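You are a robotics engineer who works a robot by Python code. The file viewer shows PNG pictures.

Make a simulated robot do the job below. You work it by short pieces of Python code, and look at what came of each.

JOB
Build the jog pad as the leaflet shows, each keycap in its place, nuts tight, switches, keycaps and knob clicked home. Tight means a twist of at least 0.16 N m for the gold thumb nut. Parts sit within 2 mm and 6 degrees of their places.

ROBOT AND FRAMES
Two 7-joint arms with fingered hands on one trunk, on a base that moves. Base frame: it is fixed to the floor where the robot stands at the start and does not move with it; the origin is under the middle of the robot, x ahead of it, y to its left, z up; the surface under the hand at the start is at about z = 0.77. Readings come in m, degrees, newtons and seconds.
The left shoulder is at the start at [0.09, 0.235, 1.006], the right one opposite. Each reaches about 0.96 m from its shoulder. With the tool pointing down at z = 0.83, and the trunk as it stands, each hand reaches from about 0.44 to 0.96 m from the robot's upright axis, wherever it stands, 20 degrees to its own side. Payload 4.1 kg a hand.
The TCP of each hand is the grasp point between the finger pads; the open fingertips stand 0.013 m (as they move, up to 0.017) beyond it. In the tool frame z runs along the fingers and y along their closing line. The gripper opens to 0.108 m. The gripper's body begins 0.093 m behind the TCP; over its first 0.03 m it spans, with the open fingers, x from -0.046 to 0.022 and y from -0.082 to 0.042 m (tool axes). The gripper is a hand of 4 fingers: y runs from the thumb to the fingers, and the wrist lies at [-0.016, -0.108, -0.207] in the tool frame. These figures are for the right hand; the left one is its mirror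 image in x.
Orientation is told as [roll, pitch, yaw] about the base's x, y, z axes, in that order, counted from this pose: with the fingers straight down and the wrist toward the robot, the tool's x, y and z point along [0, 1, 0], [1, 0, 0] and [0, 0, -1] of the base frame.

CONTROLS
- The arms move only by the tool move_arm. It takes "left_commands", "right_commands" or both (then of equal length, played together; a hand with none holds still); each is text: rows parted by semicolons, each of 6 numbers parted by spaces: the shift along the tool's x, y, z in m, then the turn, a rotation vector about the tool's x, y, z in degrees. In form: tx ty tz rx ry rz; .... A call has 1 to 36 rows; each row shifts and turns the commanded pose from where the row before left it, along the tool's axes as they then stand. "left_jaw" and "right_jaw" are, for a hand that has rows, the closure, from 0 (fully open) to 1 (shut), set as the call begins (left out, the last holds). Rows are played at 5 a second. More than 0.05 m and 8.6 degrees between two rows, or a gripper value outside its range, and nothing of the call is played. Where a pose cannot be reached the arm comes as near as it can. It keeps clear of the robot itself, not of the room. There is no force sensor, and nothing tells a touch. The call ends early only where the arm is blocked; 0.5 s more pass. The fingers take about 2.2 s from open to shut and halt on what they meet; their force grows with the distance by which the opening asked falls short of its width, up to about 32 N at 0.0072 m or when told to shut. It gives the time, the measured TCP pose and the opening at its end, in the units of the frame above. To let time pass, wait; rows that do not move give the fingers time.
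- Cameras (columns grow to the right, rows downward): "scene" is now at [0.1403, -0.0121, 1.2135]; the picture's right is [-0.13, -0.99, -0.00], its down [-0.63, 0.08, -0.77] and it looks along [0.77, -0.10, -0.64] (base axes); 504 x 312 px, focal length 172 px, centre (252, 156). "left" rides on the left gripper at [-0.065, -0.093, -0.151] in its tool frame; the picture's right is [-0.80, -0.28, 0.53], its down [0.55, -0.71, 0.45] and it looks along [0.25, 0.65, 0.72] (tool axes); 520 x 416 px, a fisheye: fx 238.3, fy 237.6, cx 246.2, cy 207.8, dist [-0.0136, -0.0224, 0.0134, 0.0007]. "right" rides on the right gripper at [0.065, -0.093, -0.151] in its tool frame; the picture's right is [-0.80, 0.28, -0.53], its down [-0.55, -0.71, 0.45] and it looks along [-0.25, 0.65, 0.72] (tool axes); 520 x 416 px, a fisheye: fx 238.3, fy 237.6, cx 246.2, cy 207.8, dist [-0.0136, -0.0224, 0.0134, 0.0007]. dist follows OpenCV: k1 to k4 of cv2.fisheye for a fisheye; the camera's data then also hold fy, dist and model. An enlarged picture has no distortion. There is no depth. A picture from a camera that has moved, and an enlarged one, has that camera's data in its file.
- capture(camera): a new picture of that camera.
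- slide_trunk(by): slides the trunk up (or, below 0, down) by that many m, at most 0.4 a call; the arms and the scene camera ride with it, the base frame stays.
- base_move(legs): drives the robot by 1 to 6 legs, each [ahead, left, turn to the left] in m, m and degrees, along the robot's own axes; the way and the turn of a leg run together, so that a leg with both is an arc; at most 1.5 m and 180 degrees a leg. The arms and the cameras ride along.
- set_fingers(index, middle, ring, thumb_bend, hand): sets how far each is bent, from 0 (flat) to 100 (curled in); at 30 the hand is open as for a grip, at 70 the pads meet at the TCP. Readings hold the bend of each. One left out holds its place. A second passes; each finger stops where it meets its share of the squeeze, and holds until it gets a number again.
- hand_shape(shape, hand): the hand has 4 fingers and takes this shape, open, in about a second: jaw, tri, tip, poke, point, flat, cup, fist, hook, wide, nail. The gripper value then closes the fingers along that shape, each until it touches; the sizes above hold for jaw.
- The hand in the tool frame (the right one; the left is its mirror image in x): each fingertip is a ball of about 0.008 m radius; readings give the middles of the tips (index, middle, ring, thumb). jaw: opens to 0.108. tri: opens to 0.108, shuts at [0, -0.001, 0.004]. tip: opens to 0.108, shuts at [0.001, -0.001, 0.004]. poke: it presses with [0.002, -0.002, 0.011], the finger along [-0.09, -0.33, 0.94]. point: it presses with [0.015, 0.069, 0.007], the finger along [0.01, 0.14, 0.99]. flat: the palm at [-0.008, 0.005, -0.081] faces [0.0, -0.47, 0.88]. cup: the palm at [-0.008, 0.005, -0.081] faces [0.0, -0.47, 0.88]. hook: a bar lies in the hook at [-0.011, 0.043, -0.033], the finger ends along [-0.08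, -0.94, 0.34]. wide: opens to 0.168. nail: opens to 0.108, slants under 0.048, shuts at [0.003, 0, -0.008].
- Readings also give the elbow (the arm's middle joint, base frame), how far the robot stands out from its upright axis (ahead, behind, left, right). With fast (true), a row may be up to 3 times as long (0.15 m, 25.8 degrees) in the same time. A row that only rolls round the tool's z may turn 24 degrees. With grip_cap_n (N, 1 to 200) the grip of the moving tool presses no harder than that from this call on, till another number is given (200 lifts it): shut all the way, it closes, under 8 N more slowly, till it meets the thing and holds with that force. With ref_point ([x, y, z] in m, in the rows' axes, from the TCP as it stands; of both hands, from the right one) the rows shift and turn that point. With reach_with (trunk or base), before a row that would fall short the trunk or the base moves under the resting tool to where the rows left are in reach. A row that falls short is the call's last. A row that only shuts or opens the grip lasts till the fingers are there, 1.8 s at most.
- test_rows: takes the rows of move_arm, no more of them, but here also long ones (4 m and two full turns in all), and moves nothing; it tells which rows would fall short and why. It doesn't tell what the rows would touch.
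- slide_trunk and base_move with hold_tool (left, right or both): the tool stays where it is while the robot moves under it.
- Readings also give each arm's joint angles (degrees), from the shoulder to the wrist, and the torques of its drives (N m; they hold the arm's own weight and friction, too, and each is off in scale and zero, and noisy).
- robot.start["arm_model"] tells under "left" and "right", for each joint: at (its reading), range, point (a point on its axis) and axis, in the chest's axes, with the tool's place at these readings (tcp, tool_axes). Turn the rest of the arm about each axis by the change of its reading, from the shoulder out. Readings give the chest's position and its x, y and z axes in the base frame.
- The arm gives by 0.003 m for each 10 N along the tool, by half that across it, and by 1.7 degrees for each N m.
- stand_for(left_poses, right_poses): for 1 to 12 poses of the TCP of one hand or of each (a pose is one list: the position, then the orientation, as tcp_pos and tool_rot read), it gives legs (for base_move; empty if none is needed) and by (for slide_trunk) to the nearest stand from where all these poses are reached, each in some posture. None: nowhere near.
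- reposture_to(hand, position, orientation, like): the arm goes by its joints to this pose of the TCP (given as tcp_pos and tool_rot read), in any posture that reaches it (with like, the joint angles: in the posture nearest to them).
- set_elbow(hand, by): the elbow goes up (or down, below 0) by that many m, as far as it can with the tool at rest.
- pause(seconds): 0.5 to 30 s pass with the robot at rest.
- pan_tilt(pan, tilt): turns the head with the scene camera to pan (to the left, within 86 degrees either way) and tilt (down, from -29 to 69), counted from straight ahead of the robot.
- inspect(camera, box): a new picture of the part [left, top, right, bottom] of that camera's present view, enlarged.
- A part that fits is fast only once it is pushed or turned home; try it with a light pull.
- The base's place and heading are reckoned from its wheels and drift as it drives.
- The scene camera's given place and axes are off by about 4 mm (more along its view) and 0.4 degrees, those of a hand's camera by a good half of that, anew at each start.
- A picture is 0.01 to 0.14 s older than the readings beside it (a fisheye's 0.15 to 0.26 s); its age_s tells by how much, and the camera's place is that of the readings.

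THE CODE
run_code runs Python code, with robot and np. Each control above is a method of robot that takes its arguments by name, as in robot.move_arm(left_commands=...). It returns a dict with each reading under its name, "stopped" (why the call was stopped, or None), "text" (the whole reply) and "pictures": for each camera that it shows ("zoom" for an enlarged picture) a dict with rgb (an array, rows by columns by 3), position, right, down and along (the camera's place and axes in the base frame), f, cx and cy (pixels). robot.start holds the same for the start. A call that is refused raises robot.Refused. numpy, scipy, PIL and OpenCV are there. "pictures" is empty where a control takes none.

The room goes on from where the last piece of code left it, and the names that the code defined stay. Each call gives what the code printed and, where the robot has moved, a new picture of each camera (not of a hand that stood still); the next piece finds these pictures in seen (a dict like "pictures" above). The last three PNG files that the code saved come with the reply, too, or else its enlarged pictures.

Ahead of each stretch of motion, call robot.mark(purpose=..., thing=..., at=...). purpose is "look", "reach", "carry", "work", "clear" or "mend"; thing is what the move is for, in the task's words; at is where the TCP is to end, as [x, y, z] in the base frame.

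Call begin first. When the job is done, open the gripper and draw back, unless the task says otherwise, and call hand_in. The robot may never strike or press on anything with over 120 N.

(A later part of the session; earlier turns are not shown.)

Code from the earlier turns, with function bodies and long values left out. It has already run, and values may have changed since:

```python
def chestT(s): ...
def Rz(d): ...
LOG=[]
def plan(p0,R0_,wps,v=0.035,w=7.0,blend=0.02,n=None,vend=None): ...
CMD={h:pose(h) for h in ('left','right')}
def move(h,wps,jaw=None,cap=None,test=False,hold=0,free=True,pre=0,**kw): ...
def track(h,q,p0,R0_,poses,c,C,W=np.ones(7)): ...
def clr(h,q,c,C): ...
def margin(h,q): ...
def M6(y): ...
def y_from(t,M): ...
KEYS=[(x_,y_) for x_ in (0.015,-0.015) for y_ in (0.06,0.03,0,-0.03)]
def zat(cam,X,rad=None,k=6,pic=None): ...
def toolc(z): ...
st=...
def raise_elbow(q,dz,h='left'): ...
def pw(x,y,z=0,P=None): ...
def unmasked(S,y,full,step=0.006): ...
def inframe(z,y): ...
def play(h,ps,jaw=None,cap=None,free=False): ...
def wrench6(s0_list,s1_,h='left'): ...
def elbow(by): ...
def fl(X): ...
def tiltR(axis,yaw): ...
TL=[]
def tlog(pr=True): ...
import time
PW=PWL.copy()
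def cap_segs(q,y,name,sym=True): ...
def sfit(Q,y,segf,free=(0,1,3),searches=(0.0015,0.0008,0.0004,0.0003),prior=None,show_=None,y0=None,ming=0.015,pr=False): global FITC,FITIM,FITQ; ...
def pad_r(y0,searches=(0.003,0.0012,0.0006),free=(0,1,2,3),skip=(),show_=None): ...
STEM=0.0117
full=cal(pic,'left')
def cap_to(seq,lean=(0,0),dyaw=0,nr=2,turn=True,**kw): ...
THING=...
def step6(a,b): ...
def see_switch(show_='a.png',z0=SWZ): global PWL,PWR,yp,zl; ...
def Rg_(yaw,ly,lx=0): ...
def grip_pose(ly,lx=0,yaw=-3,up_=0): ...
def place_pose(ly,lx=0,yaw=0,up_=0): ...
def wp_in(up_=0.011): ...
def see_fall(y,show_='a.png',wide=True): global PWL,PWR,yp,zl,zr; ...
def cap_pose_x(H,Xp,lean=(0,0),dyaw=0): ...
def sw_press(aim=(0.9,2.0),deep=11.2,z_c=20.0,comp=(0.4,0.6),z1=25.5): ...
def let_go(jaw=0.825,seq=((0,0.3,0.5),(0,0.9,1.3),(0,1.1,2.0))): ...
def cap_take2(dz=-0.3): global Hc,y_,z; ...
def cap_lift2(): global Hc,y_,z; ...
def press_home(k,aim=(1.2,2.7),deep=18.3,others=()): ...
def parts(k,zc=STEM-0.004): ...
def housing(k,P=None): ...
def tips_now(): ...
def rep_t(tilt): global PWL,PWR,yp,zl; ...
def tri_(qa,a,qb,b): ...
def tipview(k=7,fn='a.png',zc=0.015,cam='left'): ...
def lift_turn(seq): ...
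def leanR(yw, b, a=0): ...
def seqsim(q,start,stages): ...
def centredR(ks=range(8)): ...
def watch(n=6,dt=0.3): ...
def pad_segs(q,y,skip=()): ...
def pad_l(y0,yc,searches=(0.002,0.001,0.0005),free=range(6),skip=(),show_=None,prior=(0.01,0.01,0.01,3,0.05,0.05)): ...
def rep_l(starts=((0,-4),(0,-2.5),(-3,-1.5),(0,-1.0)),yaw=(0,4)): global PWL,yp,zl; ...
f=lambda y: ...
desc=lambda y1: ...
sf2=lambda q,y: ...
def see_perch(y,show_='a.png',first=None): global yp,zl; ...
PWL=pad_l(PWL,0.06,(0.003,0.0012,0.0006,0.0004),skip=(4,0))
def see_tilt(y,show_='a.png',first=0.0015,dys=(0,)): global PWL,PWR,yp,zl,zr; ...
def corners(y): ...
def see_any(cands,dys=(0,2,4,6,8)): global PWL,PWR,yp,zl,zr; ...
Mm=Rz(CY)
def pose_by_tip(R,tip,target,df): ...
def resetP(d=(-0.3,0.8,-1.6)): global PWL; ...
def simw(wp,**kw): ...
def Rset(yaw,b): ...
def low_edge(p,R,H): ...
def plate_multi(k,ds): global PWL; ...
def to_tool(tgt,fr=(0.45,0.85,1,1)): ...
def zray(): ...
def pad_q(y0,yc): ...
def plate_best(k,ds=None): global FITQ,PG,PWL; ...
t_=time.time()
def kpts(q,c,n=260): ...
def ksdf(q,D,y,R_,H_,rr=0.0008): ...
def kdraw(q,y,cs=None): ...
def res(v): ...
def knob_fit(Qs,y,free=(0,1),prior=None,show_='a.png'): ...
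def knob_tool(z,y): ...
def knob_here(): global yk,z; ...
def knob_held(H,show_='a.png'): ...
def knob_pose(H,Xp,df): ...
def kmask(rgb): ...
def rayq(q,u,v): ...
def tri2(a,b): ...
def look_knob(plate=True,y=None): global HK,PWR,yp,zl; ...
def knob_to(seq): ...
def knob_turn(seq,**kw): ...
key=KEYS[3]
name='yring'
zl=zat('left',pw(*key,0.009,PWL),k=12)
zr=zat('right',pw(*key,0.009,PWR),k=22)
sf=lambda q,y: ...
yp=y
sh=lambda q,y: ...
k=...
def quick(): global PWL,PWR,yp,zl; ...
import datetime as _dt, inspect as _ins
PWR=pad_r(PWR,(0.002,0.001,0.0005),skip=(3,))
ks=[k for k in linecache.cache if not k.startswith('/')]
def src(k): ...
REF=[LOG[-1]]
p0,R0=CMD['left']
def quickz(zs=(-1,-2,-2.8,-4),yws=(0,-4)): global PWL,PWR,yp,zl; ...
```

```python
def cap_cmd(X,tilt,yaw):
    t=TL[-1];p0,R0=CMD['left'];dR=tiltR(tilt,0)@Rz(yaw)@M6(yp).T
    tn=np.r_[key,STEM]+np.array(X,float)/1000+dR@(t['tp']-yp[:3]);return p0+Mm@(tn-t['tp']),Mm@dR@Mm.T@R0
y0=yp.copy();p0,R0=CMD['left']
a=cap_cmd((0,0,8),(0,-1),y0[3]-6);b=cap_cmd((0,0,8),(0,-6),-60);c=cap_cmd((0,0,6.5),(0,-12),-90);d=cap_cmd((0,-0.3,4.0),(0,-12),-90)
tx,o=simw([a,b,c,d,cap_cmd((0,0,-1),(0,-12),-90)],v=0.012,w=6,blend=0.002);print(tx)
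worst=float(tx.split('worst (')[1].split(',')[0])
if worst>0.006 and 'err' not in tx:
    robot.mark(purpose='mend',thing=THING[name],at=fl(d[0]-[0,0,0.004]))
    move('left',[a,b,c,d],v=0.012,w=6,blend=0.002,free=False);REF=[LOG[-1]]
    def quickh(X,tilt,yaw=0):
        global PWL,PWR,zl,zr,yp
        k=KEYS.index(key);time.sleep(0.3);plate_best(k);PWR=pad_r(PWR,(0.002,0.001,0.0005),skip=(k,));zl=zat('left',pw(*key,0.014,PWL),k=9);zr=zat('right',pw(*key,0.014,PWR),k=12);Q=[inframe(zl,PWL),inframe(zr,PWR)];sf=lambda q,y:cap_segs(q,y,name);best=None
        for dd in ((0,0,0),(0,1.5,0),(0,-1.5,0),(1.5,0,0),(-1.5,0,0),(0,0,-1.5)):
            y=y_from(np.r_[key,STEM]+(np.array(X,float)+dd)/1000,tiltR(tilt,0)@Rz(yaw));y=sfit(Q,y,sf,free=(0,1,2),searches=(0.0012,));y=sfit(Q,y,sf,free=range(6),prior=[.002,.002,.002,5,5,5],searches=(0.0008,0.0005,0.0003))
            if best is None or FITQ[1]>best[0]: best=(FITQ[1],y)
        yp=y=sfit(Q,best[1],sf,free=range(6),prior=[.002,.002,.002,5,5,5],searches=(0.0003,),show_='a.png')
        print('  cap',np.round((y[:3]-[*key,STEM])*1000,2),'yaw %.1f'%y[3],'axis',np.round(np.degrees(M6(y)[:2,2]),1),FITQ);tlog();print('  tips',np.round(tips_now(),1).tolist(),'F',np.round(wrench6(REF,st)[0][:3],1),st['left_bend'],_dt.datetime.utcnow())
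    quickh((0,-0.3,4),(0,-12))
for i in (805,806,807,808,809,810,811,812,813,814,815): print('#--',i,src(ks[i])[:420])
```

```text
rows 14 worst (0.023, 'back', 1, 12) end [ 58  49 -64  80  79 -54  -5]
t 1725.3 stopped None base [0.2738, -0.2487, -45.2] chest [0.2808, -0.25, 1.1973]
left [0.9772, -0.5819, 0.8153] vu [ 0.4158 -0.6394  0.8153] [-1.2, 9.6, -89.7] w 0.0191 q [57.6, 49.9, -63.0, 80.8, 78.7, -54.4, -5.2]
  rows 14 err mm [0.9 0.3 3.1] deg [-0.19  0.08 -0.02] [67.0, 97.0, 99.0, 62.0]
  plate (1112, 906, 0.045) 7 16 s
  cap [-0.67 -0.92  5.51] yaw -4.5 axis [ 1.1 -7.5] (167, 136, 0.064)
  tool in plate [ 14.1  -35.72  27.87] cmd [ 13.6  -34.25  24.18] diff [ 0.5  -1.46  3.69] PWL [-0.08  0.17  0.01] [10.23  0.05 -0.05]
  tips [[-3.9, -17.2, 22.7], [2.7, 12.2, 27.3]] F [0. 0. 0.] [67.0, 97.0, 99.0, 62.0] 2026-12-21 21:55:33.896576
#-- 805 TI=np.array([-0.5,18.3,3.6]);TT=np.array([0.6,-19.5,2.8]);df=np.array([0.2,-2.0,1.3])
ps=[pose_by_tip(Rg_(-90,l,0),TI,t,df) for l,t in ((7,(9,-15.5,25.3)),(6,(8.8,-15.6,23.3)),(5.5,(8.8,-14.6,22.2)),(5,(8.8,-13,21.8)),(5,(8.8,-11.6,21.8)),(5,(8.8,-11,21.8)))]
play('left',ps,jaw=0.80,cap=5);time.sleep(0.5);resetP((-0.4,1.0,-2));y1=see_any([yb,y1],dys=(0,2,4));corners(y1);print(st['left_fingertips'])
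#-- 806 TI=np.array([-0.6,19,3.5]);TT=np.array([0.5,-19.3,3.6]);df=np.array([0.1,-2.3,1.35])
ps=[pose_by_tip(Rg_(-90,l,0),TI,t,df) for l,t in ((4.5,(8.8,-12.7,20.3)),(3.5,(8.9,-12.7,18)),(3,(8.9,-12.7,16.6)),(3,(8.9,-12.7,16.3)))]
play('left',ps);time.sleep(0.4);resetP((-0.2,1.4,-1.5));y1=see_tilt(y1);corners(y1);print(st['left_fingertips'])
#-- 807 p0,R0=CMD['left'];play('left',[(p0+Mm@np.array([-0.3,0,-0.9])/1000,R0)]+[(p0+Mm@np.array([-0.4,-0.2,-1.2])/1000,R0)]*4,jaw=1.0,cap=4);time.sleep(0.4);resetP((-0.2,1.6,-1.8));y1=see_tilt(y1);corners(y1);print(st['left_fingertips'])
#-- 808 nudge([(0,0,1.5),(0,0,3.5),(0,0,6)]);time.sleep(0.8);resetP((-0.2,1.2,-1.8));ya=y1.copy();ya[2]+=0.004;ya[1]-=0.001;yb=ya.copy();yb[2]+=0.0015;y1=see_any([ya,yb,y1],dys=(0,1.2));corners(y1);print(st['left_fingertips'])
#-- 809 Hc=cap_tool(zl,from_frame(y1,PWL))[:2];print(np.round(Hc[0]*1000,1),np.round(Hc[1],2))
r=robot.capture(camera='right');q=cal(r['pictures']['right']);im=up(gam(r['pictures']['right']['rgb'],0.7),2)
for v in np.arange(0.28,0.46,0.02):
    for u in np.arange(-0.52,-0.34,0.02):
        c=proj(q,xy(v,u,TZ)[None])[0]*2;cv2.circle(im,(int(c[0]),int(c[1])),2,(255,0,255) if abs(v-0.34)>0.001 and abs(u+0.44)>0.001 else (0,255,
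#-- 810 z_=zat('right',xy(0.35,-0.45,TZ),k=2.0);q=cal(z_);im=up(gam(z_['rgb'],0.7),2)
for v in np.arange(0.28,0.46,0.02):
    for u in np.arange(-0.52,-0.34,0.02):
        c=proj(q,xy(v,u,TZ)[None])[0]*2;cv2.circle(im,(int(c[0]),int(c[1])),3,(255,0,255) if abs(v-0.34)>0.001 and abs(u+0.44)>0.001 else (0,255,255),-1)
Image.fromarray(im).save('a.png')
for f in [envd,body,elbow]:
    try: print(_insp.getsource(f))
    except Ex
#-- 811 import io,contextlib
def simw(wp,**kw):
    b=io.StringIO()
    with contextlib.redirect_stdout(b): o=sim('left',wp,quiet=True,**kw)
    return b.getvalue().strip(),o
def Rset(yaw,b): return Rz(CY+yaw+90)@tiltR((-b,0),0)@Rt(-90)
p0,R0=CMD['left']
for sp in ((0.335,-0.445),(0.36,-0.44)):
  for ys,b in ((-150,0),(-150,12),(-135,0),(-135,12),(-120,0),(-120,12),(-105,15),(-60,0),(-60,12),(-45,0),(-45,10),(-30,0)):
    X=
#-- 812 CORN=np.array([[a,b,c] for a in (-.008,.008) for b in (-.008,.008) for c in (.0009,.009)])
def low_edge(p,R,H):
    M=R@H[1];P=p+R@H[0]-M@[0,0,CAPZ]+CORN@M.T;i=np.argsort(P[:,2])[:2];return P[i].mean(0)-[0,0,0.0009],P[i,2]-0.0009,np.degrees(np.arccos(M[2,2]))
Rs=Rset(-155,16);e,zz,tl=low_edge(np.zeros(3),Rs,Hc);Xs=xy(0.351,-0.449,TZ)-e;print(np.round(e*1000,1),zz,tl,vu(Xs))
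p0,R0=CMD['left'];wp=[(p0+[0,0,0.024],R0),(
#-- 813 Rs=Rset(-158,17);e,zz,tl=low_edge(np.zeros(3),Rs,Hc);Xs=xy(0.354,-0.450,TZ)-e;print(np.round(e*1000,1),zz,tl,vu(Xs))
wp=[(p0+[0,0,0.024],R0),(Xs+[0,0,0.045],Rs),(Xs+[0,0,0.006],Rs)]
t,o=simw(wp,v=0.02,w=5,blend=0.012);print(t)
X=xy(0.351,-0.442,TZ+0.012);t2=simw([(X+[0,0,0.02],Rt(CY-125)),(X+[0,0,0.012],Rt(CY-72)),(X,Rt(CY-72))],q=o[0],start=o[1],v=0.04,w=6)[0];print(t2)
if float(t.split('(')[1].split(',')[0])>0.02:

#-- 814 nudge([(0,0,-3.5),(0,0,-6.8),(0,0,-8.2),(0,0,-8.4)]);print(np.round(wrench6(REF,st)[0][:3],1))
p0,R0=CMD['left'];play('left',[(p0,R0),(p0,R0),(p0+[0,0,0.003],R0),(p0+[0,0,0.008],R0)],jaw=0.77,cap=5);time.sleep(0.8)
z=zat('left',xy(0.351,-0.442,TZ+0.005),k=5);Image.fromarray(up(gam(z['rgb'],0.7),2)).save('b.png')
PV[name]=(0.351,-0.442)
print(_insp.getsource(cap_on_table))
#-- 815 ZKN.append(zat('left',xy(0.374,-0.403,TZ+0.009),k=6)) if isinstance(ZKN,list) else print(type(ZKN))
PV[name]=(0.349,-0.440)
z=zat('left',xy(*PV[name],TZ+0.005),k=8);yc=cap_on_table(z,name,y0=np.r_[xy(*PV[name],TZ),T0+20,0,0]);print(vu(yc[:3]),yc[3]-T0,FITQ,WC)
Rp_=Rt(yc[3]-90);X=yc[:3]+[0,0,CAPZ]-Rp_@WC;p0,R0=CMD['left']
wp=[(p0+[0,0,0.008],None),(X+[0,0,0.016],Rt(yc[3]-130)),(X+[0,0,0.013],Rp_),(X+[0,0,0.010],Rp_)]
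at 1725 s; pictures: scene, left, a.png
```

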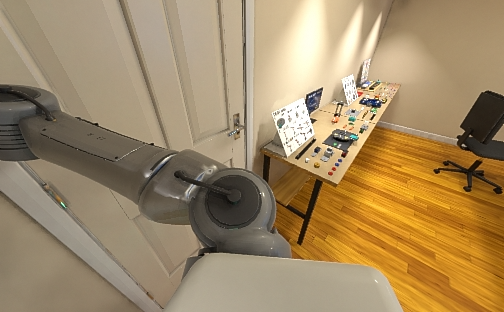

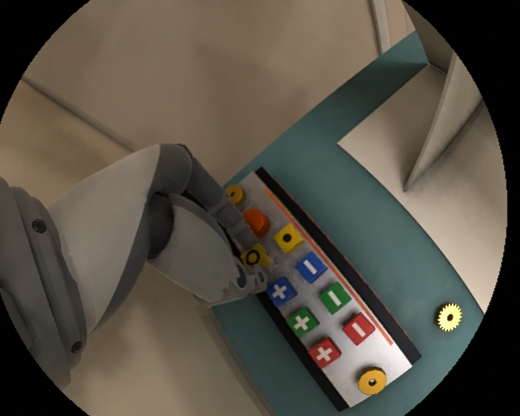

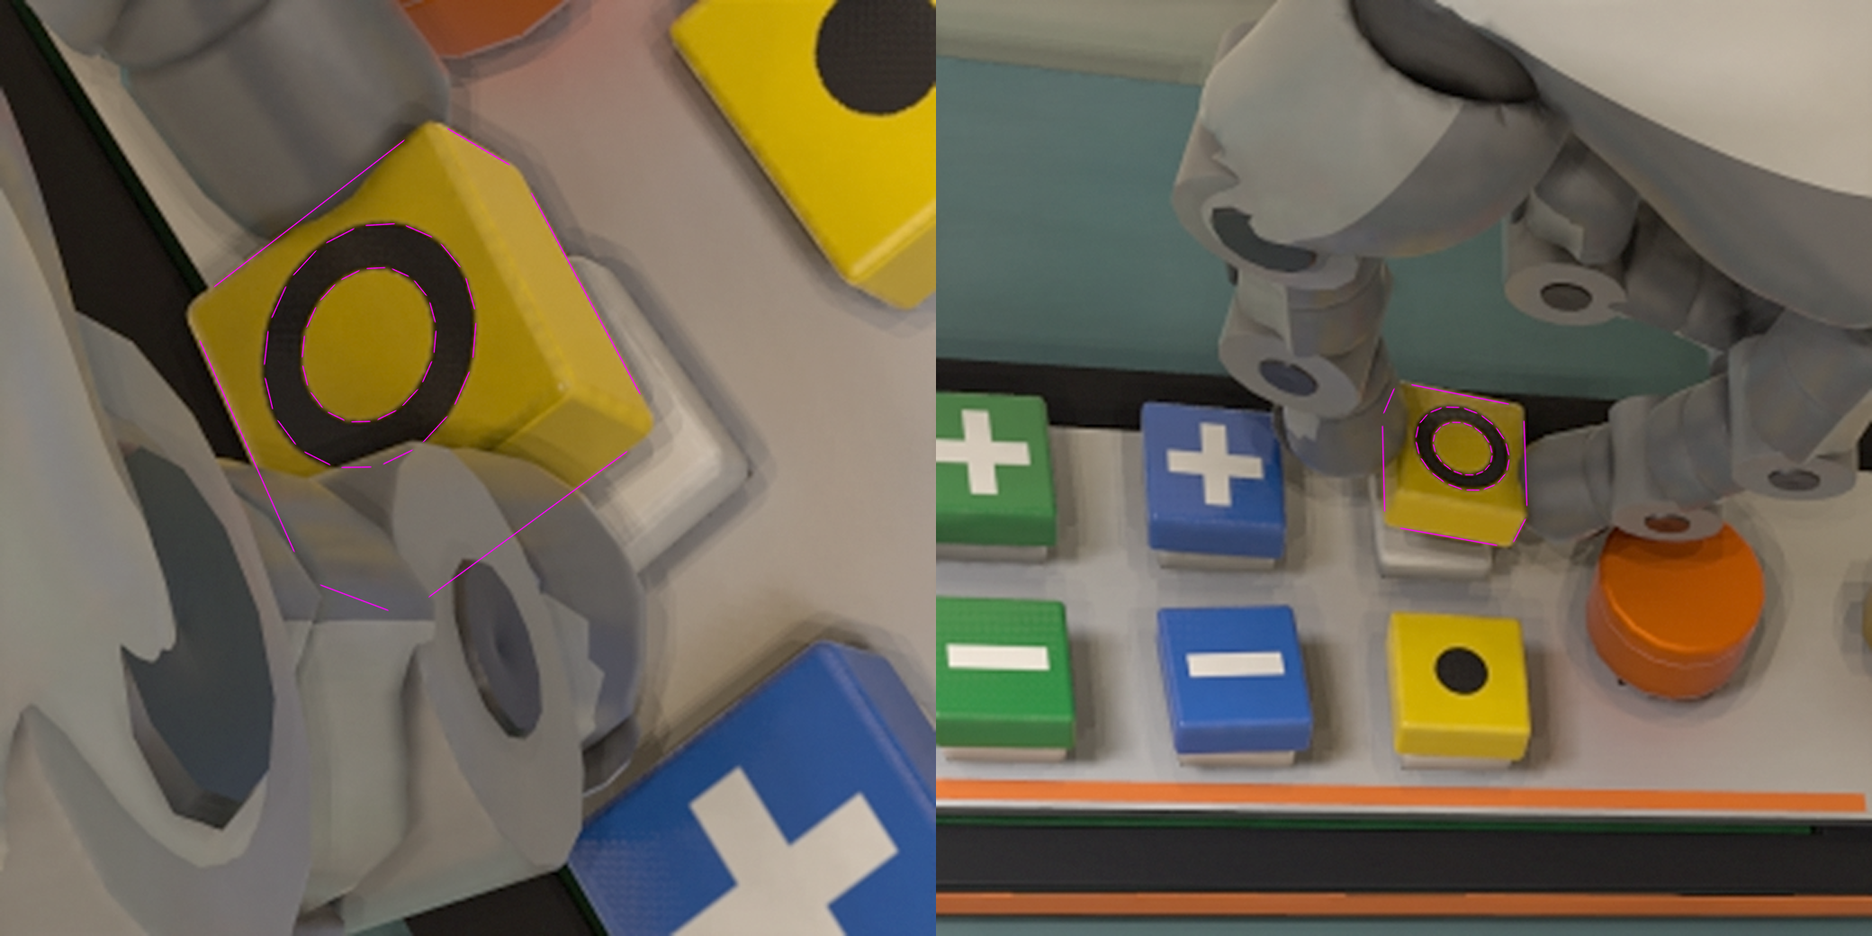

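```python
a=cap_cmd((-0.4,-0.6,7.0),(0.5,-2),-2);b=cap_cmd((0,0,6.3),(0,3),2);c=cap_cmd((0,0,5.2),(0,3),2)
play('left',[a,b,c]);quickh((0,0,3),(0,2),2)
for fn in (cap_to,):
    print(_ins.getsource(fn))
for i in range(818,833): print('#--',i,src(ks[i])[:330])
```

```text
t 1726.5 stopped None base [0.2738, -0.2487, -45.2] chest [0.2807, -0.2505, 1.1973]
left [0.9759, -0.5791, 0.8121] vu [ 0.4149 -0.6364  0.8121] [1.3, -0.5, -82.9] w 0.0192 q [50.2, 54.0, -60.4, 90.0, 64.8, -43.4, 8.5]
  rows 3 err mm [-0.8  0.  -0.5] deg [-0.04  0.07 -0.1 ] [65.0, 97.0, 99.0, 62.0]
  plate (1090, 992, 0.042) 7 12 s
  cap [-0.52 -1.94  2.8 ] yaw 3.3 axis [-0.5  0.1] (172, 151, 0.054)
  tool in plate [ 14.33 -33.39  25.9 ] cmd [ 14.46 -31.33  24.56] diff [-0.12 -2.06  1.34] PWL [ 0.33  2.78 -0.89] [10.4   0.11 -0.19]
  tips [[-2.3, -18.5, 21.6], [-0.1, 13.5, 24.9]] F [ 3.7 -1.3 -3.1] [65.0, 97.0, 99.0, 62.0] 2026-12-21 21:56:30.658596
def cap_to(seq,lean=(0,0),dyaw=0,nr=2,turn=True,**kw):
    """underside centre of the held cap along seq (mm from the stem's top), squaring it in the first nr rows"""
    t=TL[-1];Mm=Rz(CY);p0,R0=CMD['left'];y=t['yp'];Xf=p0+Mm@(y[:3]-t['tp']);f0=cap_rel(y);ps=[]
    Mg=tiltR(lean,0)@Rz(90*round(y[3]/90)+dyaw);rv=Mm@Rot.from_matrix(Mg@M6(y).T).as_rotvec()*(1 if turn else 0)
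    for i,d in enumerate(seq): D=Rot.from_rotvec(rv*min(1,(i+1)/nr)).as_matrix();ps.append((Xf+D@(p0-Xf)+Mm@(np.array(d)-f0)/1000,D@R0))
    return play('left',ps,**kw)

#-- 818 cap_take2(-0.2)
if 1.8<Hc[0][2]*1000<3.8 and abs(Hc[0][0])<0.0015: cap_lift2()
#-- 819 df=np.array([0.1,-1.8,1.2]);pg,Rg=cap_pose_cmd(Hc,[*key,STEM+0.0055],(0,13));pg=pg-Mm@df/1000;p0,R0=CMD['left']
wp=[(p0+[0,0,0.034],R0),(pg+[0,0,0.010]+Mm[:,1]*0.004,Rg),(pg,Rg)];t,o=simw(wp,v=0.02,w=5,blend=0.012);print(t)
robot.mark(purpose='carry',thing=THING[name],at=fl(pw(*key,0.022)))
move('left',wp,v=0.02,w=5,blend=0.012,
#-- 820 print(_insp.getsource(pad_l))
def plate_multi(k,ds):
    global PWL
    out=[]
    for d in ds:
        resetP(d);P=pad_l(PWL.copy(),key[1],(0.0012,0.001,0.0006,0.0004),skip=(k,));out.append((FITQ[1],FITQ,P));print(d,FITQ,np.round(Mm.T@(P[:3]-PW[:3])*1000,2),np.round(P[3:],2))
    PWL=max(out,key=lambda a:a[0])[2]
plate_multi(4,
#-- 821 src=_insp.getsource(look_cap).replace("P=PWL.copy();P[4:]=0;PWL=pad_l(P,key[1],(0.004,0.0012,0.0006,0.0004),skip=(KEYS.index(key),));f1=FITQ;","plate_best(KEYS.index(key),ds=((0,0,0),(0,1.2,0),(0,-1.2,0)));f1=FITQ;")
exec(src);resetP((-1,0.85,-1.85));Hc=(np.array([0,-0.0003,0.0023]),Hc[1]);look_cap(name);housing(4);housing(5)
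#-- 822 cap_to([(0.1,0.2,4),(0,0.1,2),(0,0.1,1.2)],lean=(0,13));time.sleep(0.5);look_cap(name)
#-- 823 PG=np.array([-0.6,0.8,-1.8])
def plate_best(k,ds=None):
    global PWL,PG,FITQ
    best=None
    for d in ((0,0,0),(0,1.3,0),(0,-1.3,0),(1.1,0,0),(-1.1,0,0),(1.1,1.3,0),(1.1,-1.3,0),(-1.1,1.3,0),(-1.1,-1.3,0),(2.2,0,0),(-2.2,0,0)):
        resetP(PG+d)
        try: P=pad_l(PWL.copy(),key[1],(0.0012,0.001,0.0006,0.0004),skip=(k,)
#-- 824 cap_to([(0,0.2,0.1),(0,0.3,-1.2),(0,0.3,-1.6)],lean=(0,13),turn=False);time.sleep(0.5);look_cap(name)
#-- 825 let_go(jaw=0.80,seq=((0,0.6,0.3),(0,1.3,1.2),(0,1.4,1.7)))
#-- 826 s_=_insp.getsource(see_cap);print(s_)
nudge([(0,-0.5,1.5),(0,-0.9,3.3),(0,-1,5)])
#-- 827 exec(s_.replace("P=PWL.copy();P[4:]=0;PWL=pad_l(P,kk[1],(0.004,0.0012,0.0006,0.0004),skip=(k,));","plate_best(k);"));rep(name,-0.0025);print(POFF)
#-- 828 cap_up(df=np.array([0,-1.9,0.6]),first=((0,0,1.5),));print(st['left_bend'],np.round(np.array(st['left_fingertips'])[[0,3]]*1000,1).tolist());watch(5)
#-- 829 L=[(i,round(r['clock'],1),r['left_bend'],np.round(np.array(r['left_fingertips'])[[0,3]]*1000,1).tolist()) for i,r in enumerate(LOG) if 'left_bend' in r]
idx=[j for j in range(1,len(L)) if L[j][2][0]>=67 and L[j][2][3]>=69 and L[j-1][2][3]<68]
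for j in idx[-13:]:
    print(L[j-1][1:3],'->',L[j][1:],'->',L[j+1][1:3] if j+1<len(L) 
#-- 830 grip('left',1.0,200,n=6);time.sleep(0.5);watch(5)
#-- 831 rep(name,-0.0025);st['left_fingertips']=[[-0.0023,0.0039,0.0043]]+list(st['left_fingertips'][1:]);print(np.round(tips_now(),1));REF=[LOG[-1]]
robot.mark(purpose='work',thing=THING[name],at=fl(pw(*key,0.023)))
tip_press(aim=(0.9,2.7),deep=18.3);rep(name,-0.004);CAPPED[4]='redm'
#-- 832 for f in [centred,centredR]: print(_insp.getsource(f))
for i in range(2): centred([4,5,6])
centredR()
at 1726 s; pictures: scene, left, a.png
```

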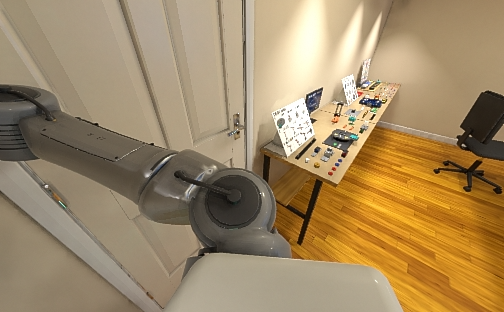

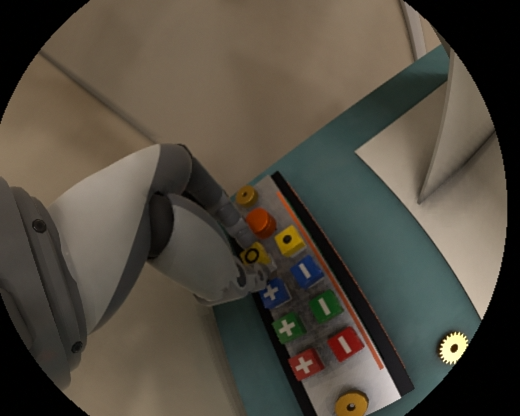

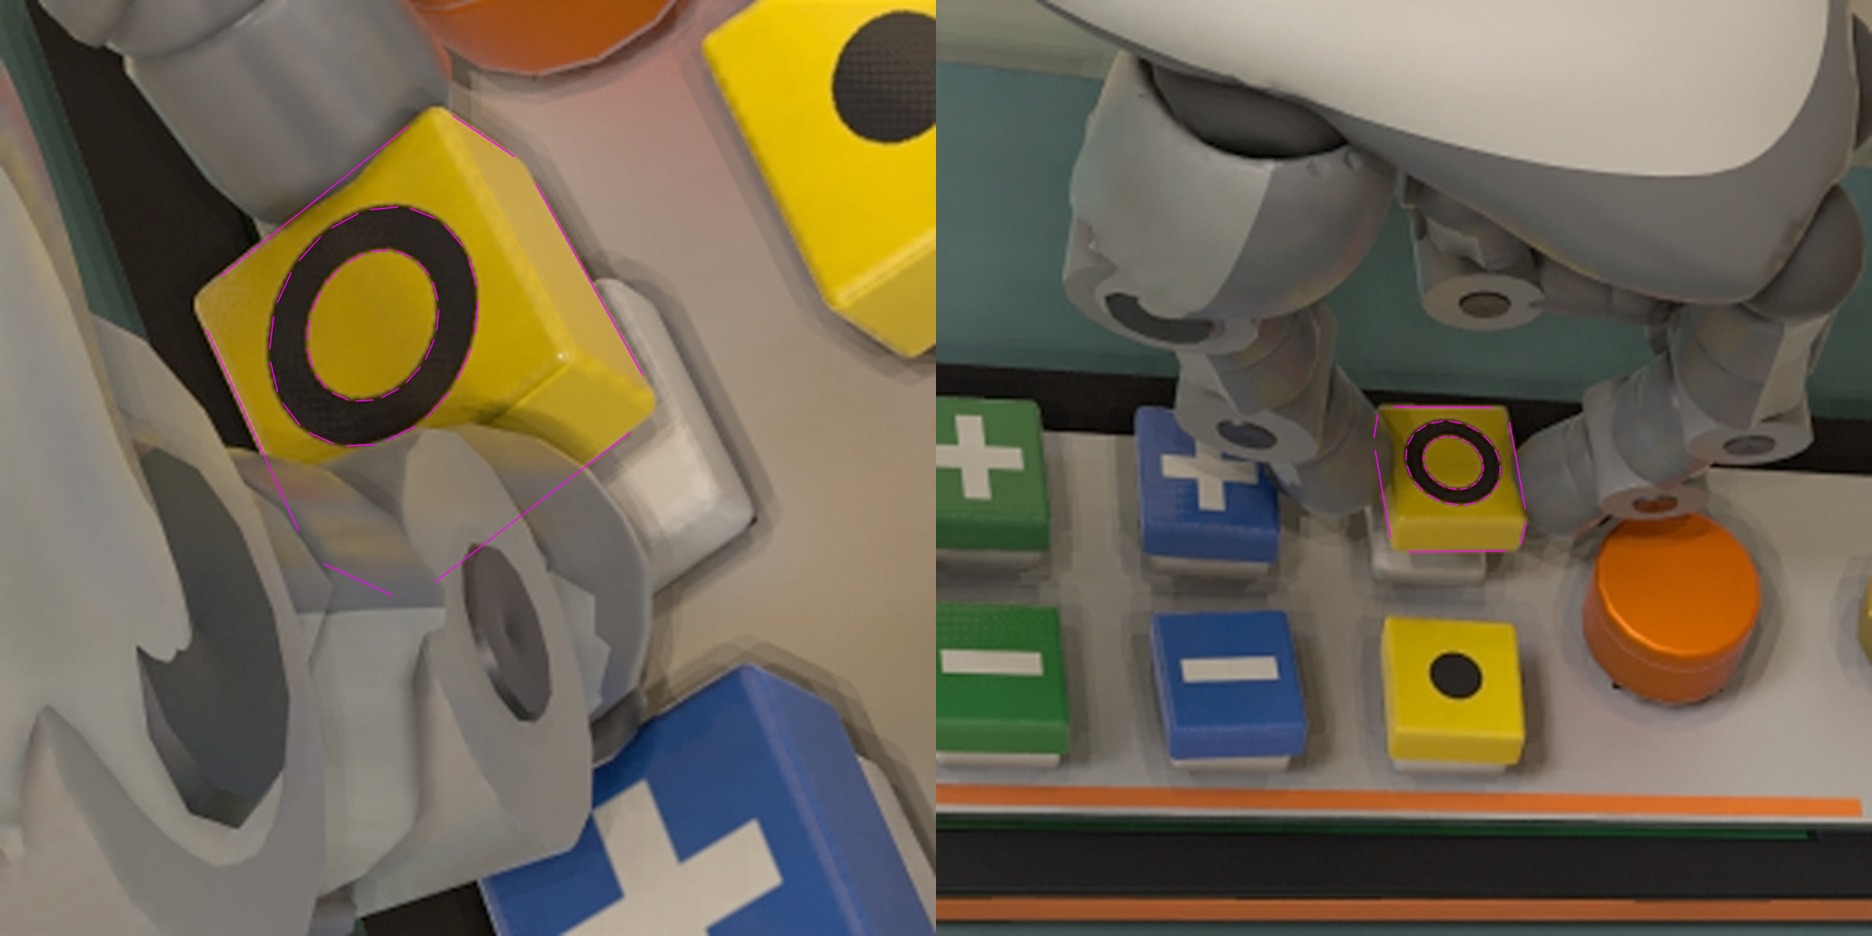

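```python
cap_to([(0,-0.3,2.6),(0,0,1.6),(0,0,0.7)],turn=False);REF=[LOG[-1]];quickh((0,0,0.7),(0,0),3)
```

```text
t 1727.5 stopped None base [0.2738, -0.2487, -45.2] chest [0.2804, -0.251, 1.1979]
left [0.9758, -0.5793, 0.8125] vu [ 0.4148 -0.6366  0.8125] [1.3, -0.5, -82.9] w 0.0201 q [50.4, 54.3, -61.3, 90.1, 64.8, -42.6, 8.9]
  rows 3 err mm [-1.  -2.2  2. ] deg [-0.04  0.07 -0.1 ] [64.0, 97.0, 99.0, 62.0]
  plate (1099, 1023, 0.045) 7 12 s
  cap [-0.19 -0.57  3.13] yaw 4.0 axis [-0.4 -2.1] (169, 146, 0.049)
  tool in plate [ 14.86 -31.5   25.85] cmd [ 14.98 -29.39  22.46] diff [-0.12 -2.1   3.39] PWL [-0.01  1.24 -0.95] [10.29  0.    0.03]
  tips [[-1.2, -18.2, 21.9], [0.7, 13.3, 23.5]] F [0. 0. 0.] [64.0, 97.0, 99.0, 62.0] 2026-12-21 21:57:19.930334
at 1727 s; pictures: scene, a.png
```

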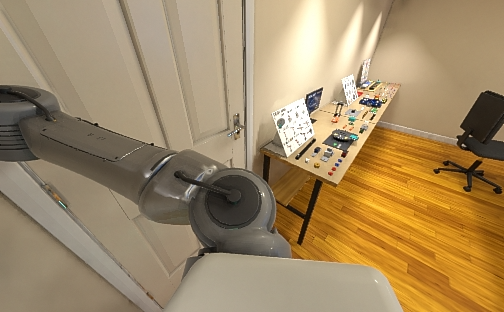

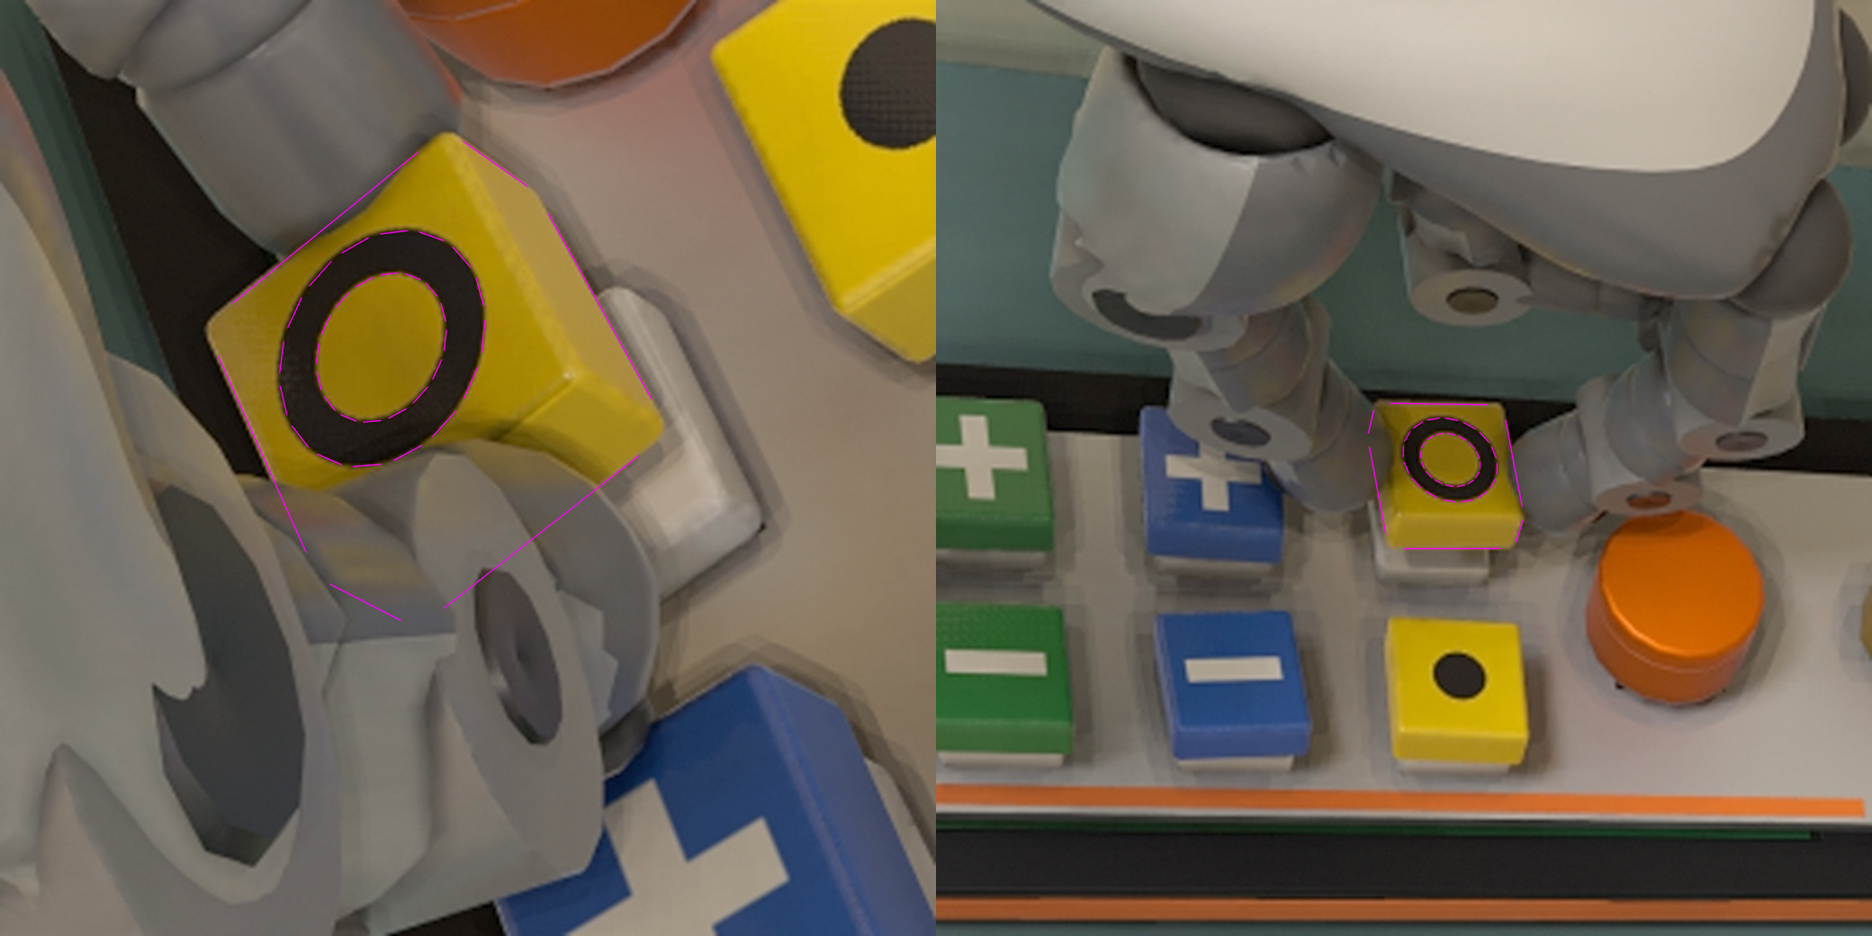

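```python
print([j['range'] for j in robot.start['arm_model']['left']['joints']] if 'joints' in robot.start['arm_model']['left'] else str(robot.start['arm_model']['left'])[:100])
p0,R0=CMD['left'];q0=np.array(st['left_joint angles']);c_,C_=chestT(st);c_=c_+np.array([0.0025,0.0007,-0.0036])
for dz in (0,0.06,0.12):
    qe=raise_elbow(q0,dz) if dz else q0
    for tl,yw in (((12,0),86),((16,0),86),((16,6),86),((20,0),86)):
        wp=[cap_cmd((0,0,12),(0,0),10),cap_cmd((0,0,12),(tl[0]/2,0),50),cap_cmd((0,0,9),tl,yw),cap_cmd((0,0,1),tl,yw)]
        o=track('left',qe,p0,R0,plan(p0,R0,wp,v=0.012,w=7),c_,C_);cl=[clr('left',qq,c_,C_) for qq,e in o]
        print(dz,tl,yw,'e%.4f'%max(e for qq,e in o),np.round(o[-1][0]).astype(int),'marg %.0f'%margin('left',o[-1][0]),[min(c[i] for c in cl) for i in range(3)])
```

```text
{'at': [68.4, 43.07, -26.88, 114.88, 54.67, -115.51, 58.8], 'range': [[-66.0, 170.0], [-23.0, 147.0]
0 (12, 0) 86 e0.0000 [ 47  37 -50  85  31 -91  91] marg 24 [(-0.005, 'leaf'), (0.04, 'back'), (0.018, 'back')]
0 (16, 0) 86 e0.0000 [ 48  38 -50  84  36 -89  90] marg 26 [(-0.001, 'leaf'), (0.04, 'back'), (0.015, 'back')]
0 (16, 6) 86 e0.0000 [ 45  39 -48  88  33 -86  93] marg 29 [(0.013, 'leaf'), (0.04, 'back'), (0.014, 'back')]
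0 (20, 0) 86 e0.0000 [ 49  39 -50  82  41 -88  89] marg 27 [(0.003, 'leaf'), (0.04, 'back'), (0.011, 'back')]
0.06 (12, 0) 86 e0.0001 [ 55  43 -64  87  41 -85 100] marg 30 [(0.023, 'leaf'), (0.038, 'back'), (0.018, 'back')]
0.06 (16, 0) 86 e0.0001 [ 56  44 -65  86  46 -82  98] marg 33 [(0.032, 'leaf'), (0.038, 'back'), (0.015, 'back')]
0.06 (16, 6) 86 e0.0001 [ 52  46 -63  89  42 -79 102] marg 36 [(0.034, 'leaf'), (0.038, 'back'), (0.014, 'back')]
0.06 (20, 0) 86 e0.0001 [ 57  45 -65  84  51 -80  97] marg 35 [(0.039, 'leaf'), (0.038, 'back'), (0.011, 'back')]
0.12 (12, 0) 86 e0.0001 [ 63  47 -79  88  48 -77 107] marg 38 [(0.025, 'leaf'), (0.035, 'back'), (0.018, 'back')]
0.12 (16, 0) 86 e0.0001 [ 64  48 -80  87  54 -74 105] marg 41 [(0.034, 'leaf'), (0.035, 'back'), (0.015, 'back')]
0.12 (16, 6) 86 e0.0001 [ 61  50 -78  91  49 -71 110] marg 44 [(0.037, 'leaf'), (0.035, 'back'), (0.014, 'back')]
0.12 (20, 0) 86 e0.0001 [ 66  49 -81  85  59 -72 103] marg 43 [(0.043, 'leaf'), (0.035, 'back'), (0.011, 'back')]
at 1727 s; pictures: none, as the robot has not moved
```

```python
TL[-1]['tp']=TL[-1]['tp'].copy()
corr=Mm@np.array([0,-0.9,2.0])/1000   # give of the arm against the blue cap, gone once it is lifted
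wp=[cap_cmd((0,0,12),(0,0),10),cap_cmd((0,0,12),(8,0),50),cap_cmd((0,0,9),(16,0),88),cap_cmd((0,0,5.0),(16,0),88)]
wp=[(p+corr,R) for p,R in wp];p0,R0=CMD['left']
robot.mark(purpose='mend',thing=THING[name],at=fl(wp[-1][0]-[0,0,0.005]))
play('left',[(p0+corr+[0,0,0.003],R0),(p0+corr+[0,0,0.008],R0)])
elbow(0.07);tx,o=simw(wp,v=0.012,w=6.5,blend=0.002);print(tx)
if float(tx.split('worst (')[1].split(',')[0])>0.008:
    move('left',wp,v=0.012,w=6.5,blend=0.002,free=False);REF=[LOG[-1]];quickh((0,0,5),(16,0),-2)
```

```text
t 1728.2 stopped None base [0.2738, -0.2487, -45.2] chest [0.2805, -0.2508, 1.1979]
left [0.9768, -0.5789, 0.8208] vu [ 0.4158 -0.6363  0.8208] [1.3, -0.5, -82.9] w 0.0187 q [50.9, 54.8, -61.0, 90.9, 65.2, -43.4, 9.2]
  rows 2 err mm [-0.2 -0.9  0.3] deg [-0.04  0.07 -0.1 ] [65.0, 97.0, 99.0, 63.0]
t 1729.4 stopped None base [0.2738, -0.2487, -45.2] chest [0.2804, -0.25, 1.1959]
left [0.9777, -0.5789, 0.8209] vu [ 0.4167 -0.6365  0.8209] [1.3, -0.5, -82.9] w 0.0187 q [64.1, 59.3, -83.5, 91.6, 69.1, -30.1, 17.7]
(0.033, 'back')
rows 16 worst (0.014, 'back', 2, 10) end [ 58  45 -68  86  49 -83 101]
t 1733.0 stopped None base [0.2738, -0.2487, -45.2] chest [0.2801, -0.2504, 1.1961]
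left [0.98, -0.576, 0.8147] vu [ 0.4194 -0.6339  0.8147] [-1.4, 12.8, 1.2] w 0.0153 q [57.6, 45.1, -67.1, 86.2, 47.5, -83.0, 101.5]
  rows 16 err mm [-0.3 -0.2  0.9] deg [-0.03 -0.27  0.22] [64.0, 97.0, 99.0, 63.0]
  plate (421, 237, 0.094) 8 20 s
  cap [-0.34  0.74  5.51] yaw -2.4 axis [20.7 -6.4] (43, 33, 0.025)
  tool in plate [ 14.64 -28.51  27.41] cmd [ 18.64 -28.73  25.79] diff [-4.    0.22  1.62] PWL [ 2.09 -1.17 -1.23] [10.37  0.02 -0.05]
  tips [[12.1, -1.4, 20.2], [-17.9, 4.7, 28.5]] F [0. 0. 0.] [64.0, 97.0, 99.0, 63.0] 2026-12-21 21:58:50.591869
at 1733 s; pictures: scene, left, a.png
```

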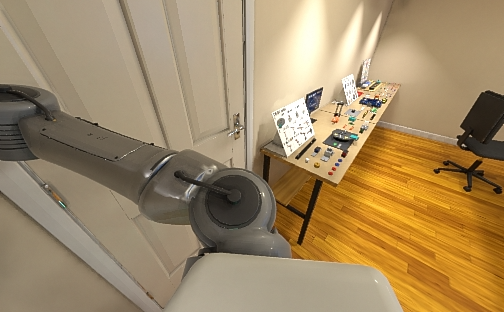

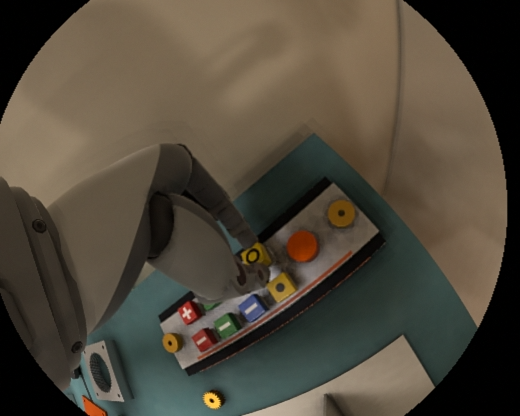

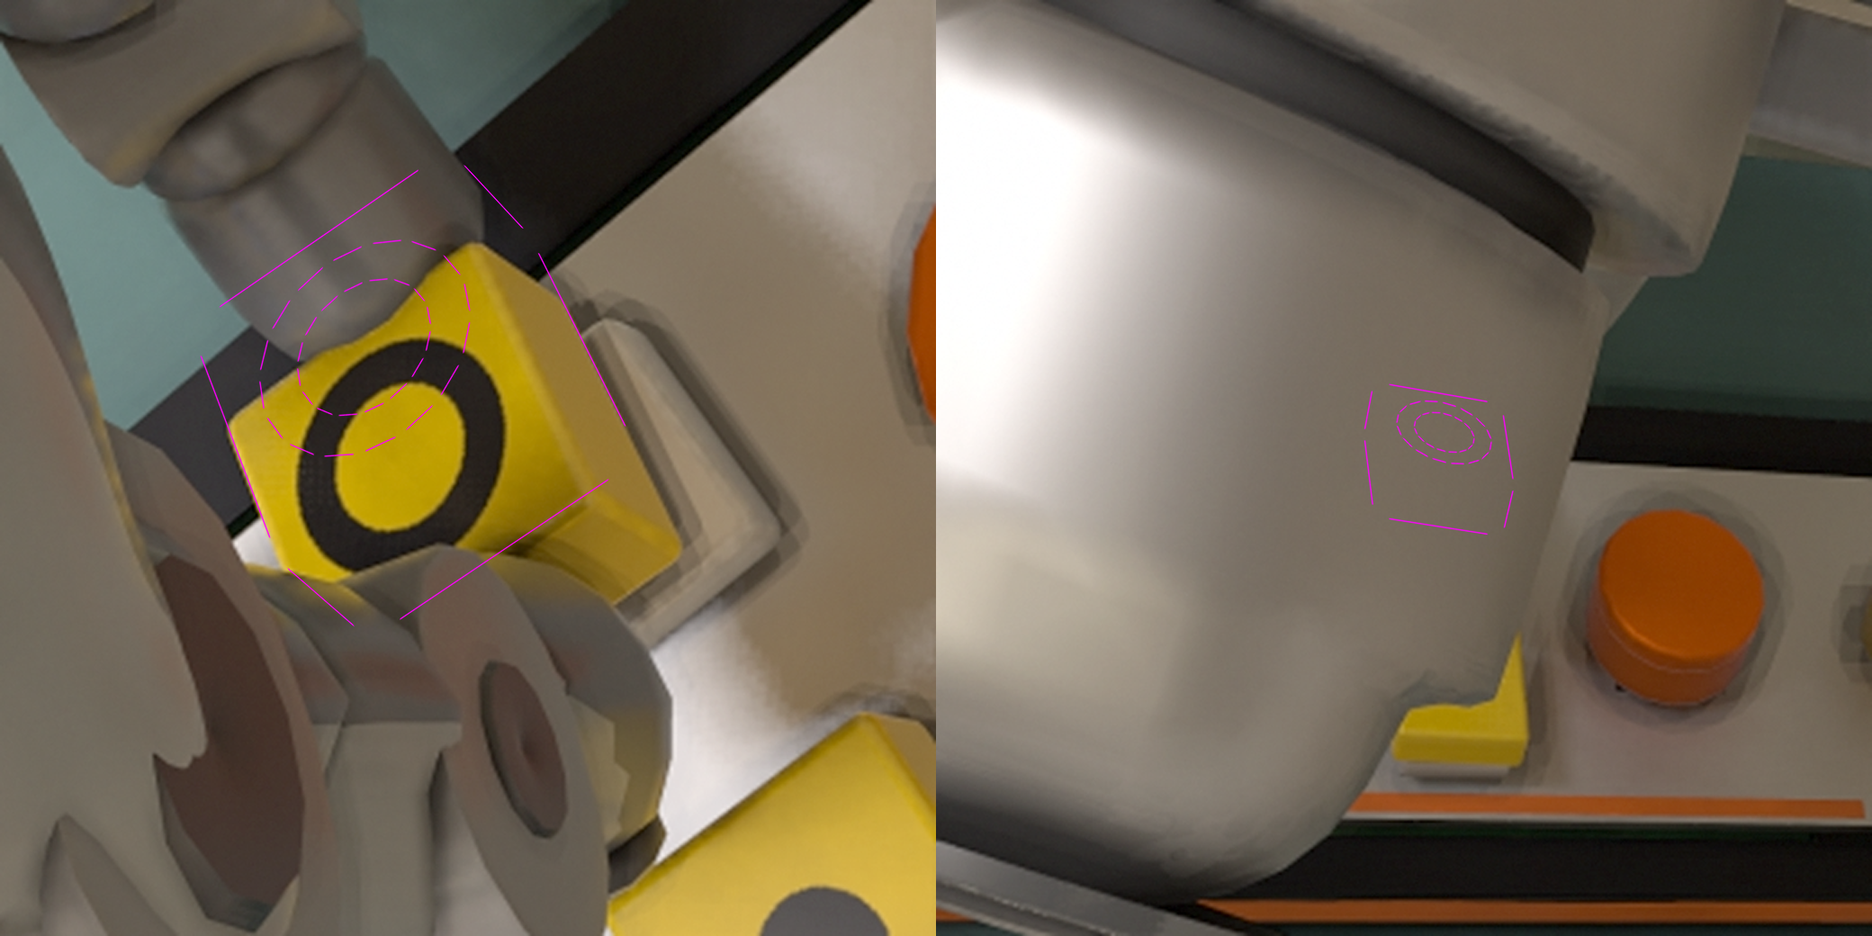

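```python
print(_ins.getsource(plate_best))
k=3;resetP((-1.3,0.6,-1.2));full,Qp=pad_q(PWL,key[1])
def sfp(q,y): return [(np.array(s[0]),np.array(s[1]),s[2]) for s in unmasked(pad_segs(full,y,(k,)),y,full,0.003)]
res=[];t_=time.time()
for d in ((-1.3,0.6,-1.2),(-1.3,-1.2,-1.2),(-3,0.6,-1.2),(0.4,0.6,-1.2),(-1.3,2.2,-1.2)):
    resetP(d)
    try:
        y=sfit(Qp,PWL.copy(),sfp,free=(0,1),searches=(0.0016,),ming=0.02);y=sfit(Qp,y,sfp,free=(0,1,2,3),searches=(0.001,),ming=0.02);P=sfit(Qp,y,sfp,free=range(6),searches=(0.0008,0.0004),ming=0.02,prior=(0.01,0.01,0.01,3,0.05,0.05))
    except Exception as e: print(e);continue
    print(d,FITQ,np.round(Mm.T@(P[:3]-PW[:3])*1000,2),np.round(P[3:],2));res.append((FITQ[1],P))
    if FITQ[1]>0.88*FITQ[0] and FITQ[0]>500: break
PWL=max(res,key=lambda a:a[0])[1];PWL=sfit(Qp,PWL,sfp,free=range(6),searches=(0.0004,),ming=0.02,prior=(0.01,0.01,0.01,3,0.05,0.05),show_='b.png');print(time.time()-t_)
tq=TL[-2];HP=tq['Rp'].T@(tq['yp'][:3]-tq['tp']);HM=tq['Rp'].T@M6(tq['yp'])@Rz(-90)
def cap_l(show_='a.png'):
    global zl,yp
    zl=zat('left',pw(*key,0.014,PWL),k=9);Q=[inframe(zl,PWL)];sf=lambda q,y:cap_segs(q,y,name);pt,Rt_=toolc(zl);Mp=M6(PWL);tp=Mp.T@(pt-PWL[:3]);Rp=Mp.T@Rt_
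    y0=y_from(tp+Rp@HP,Rp@HM);best=None
    for dd in ((0,0,0),(1.2,0,0),(-1.2,0,0)):
        y=y0.copy();y[:3]+=np.array(dd)/1000;y=sfit(Q,y,sf,free=(0,1),searches=(0.0012,));y=sfit(Q,y,sf,free=range(6),prior=[.002,.002,.0003,5,5,5],searches=(0.0008,0.0005,0.0003))
        if best is None or FITQ[1]>best[0]: best=(FITQ[1],y)
    yp=y=sfit(Q,best[1],sf,free=range(6),prior=[.002,.002,.0003,5,5,5],searches=(0.0003,),show_=show_)
    print('  expected',np.round((y0[:3]-[*key,STEM])*1000,2),np.round(y0[3:],1),'\n  cap',np.round((y[:3]-[*key,STEM])*1000,2),'yaw %.1f'%y[3],'axis',np.round(np.degrees(M6(y)[:2,2]),1),FITQ,'in tool',np.round(Rp.T@(y[:3]-tp)*1000,2),np.round(HP*1000,2));tlog();print('  tips',np.round(tips_now(),1).tolist(),'F',np.round(wrench6(REF,st)[0][:3],1),st['left_bend'],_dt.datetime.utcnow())
cap_l()
```

```text
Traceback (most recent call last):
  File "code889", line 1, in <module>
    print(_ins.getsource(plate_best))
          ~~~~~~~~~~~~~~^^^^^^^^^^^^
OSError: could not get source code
at 1733 s; pictures: none, as the robot has not moved
```

```python
def plate_l(starts,show_=None):
    global PWL
    k=3;resetP(starts[0]);full,Qp=pad_q(PWL,key[1])
    def sfp(q,y): return [(np.array(s[0]),np.array(s[1]),s[2]) for s in unmasked(pad_segs(full,y,(k,)),y,full,0.003)]
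    res=[]
    for d in starts:
        resetP(d)
        try:
            y=sfit(Qp,PWL.copy(),sfp,free=(0,1),searches=(0.0016,),ming=0.02);y=sfit(Qp,y,sfp,free=(0,1,2,3),searches=(0.001,),ming=0.02);P=sfit(Qp,y,sfp,free=range(6),searches=(0.0008,0.0004),ming=0.02,prior=(0.01,0.01,0.01,3,0.05,0.05))
        except Exception as e: print(e);continue
        print(d,FITQ,np.round(Mm.T@(P[:3]-PW[:3])*1000,2),np.round(P[3:],2));res.append((FITQ[1],P))
        if FITQ[1]>0.86*FITQ[0] and FITQ[0]>400: break
    PWL=max(res,key=lambda a:a[0])[1]
    if show_: sfit(Qp,PWL,sfp,free=range(6),searches=(0.0004,),ming=0.02,prior=(0.01,0.01,0.01,3,0.05,0.05),show_=show_)
plate_l(((-1.3,0.6,-1.2),(-1.3,-1.2,-1.2),(-3,0.6,-1.2),(0.4,0.6,-1.2),(-1.3,2.2,-1.2)),'b.png')
tq=TL[-2];HP=tq['Rp'].T@(tq['yp'][:3]-tq['tp']);HM=tq['Rp'].T@M6(tq['yp'])@Rz(-90)
def cap_l(show_='a.png'):
    global zl,yp
    zl=zat('left',pw(*key,0.014,PWL),k=9);Q=[inframe(zl,PWL)];sf=lambda q,y:cap_segs(q,y,name);pt,Rt_=toolc(zl);Mp=M6(PWL);tp=Mp.T@(pt-PWL[:3]);Rp=Mp.T@Rt_
    y0=y_from(tp+Rp@HP,Rp@HM);best=None
    for dd in ((0,0,0),(1.2,0,0),(-1.2,0,0)):
        y=y0.copy();y[:3]+=np.array(dd)/1000;y=sfit(Q,y,sf,free=(0,1),searches=(0.0012,));y=sfit(Q,y,sf,free=range(6),prior=[.002,.002,.0003,5,5,5],searches=(0.0008,0.0005,0.0003))
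        if best is None or FITQ[1]>best[0]: best=(FITQ[1],y)
    yp=y=sfit(Q,best[1],sf,free=range(6),prior=[.002,.002,.0003,5,5,5],searches=(0.0003,),show_=show_)
    print('  expected',np.round((y0[:3]-[*key,STEM])*1000,2),np.round(y0[3:],1),'\n  cap',np.round((y[:3]-[*key,STEM])*1000,2),'yaw %.1f'%y[3],'axis',np.round(np.degrees(M6(y)[:2,2]),1),FITQ,'in tool',np.round(Rp.T@(y[:3]-tp)*1000,2),np.round(HP*1000,2));tlog();print('  tips',np.round(tips_now(),1).tolist(),'F',np.round(wrench6(REF,st)[0][:3],1),st['left_bend'],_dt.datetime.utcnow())
cap_l()
print([np.round(t['Rp'].T@(t['yp'][:3]-t['tp'])*1000,2).tolist() for t in TL[-6:]])
try: housing(3)
except Exception as e: print(e)
```

```text
(-1.3, 0.6, -1.2) (1008, 848, 0.049) [-1.95 -1.17 -1.3 ] [10.2  -0.1  -0.01]
(-1.3, -1.2, -1.2) (1008, 847, 0.049) [-1.95 -1.17 -1.3 ] [10.2  -0.1  -0.01]
(-3, 0.6, -1.2) (1008, 847, 0.049) [-1.95 -1.17 -1.3 ] [10.2  -0.1  -0.01]
(0.4, 0.6, -1.2) (423, 230, 0.113) [ 2.12 -1.14 -1.27] [10.25 -0.08 -0.04]
(-1.3, 2.2, -1.2) (772, 572, 0.086) [-2.03  1.14 -1.1 ] [10.28 -0.11  0.21]
  expected [0.32 1.48 5.27] [-1.7 15.7 -0.5] 
  cap [-1.37  1.38  5.28] yaw -4.5 axis [15.7 -0.4] (79, 72, 0.026) in tool [-0.72 -2.62 11.39] [-0.36 -1.01 11.01]
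  tool in plate [ 18.83 -28.44  27.46] cmd [ 18.64 -28.73  25.79] diff [0.19 0.29 1.67] PWL [-1.95 -1.17 -1.3 ] [10.2  -0.1  -0.01]
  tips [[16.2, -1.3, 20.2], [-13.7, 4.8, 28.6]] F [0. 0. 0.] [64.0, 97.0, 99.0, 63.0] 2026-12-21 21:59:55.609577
[[-0.51, -1.74, 10.55], [-0.38, -2.9, 11.32], [-0.2, -1.53, 11.39], [-0.36, -1.01, 11.01], [-0.52, 2.41, 9.93], [-0.72, -2.62, 11.39]]
3 housing [ 0.03 -0.07] (19, 18, 0.006)
at 1733 s; pictures: b.png, a.png
```

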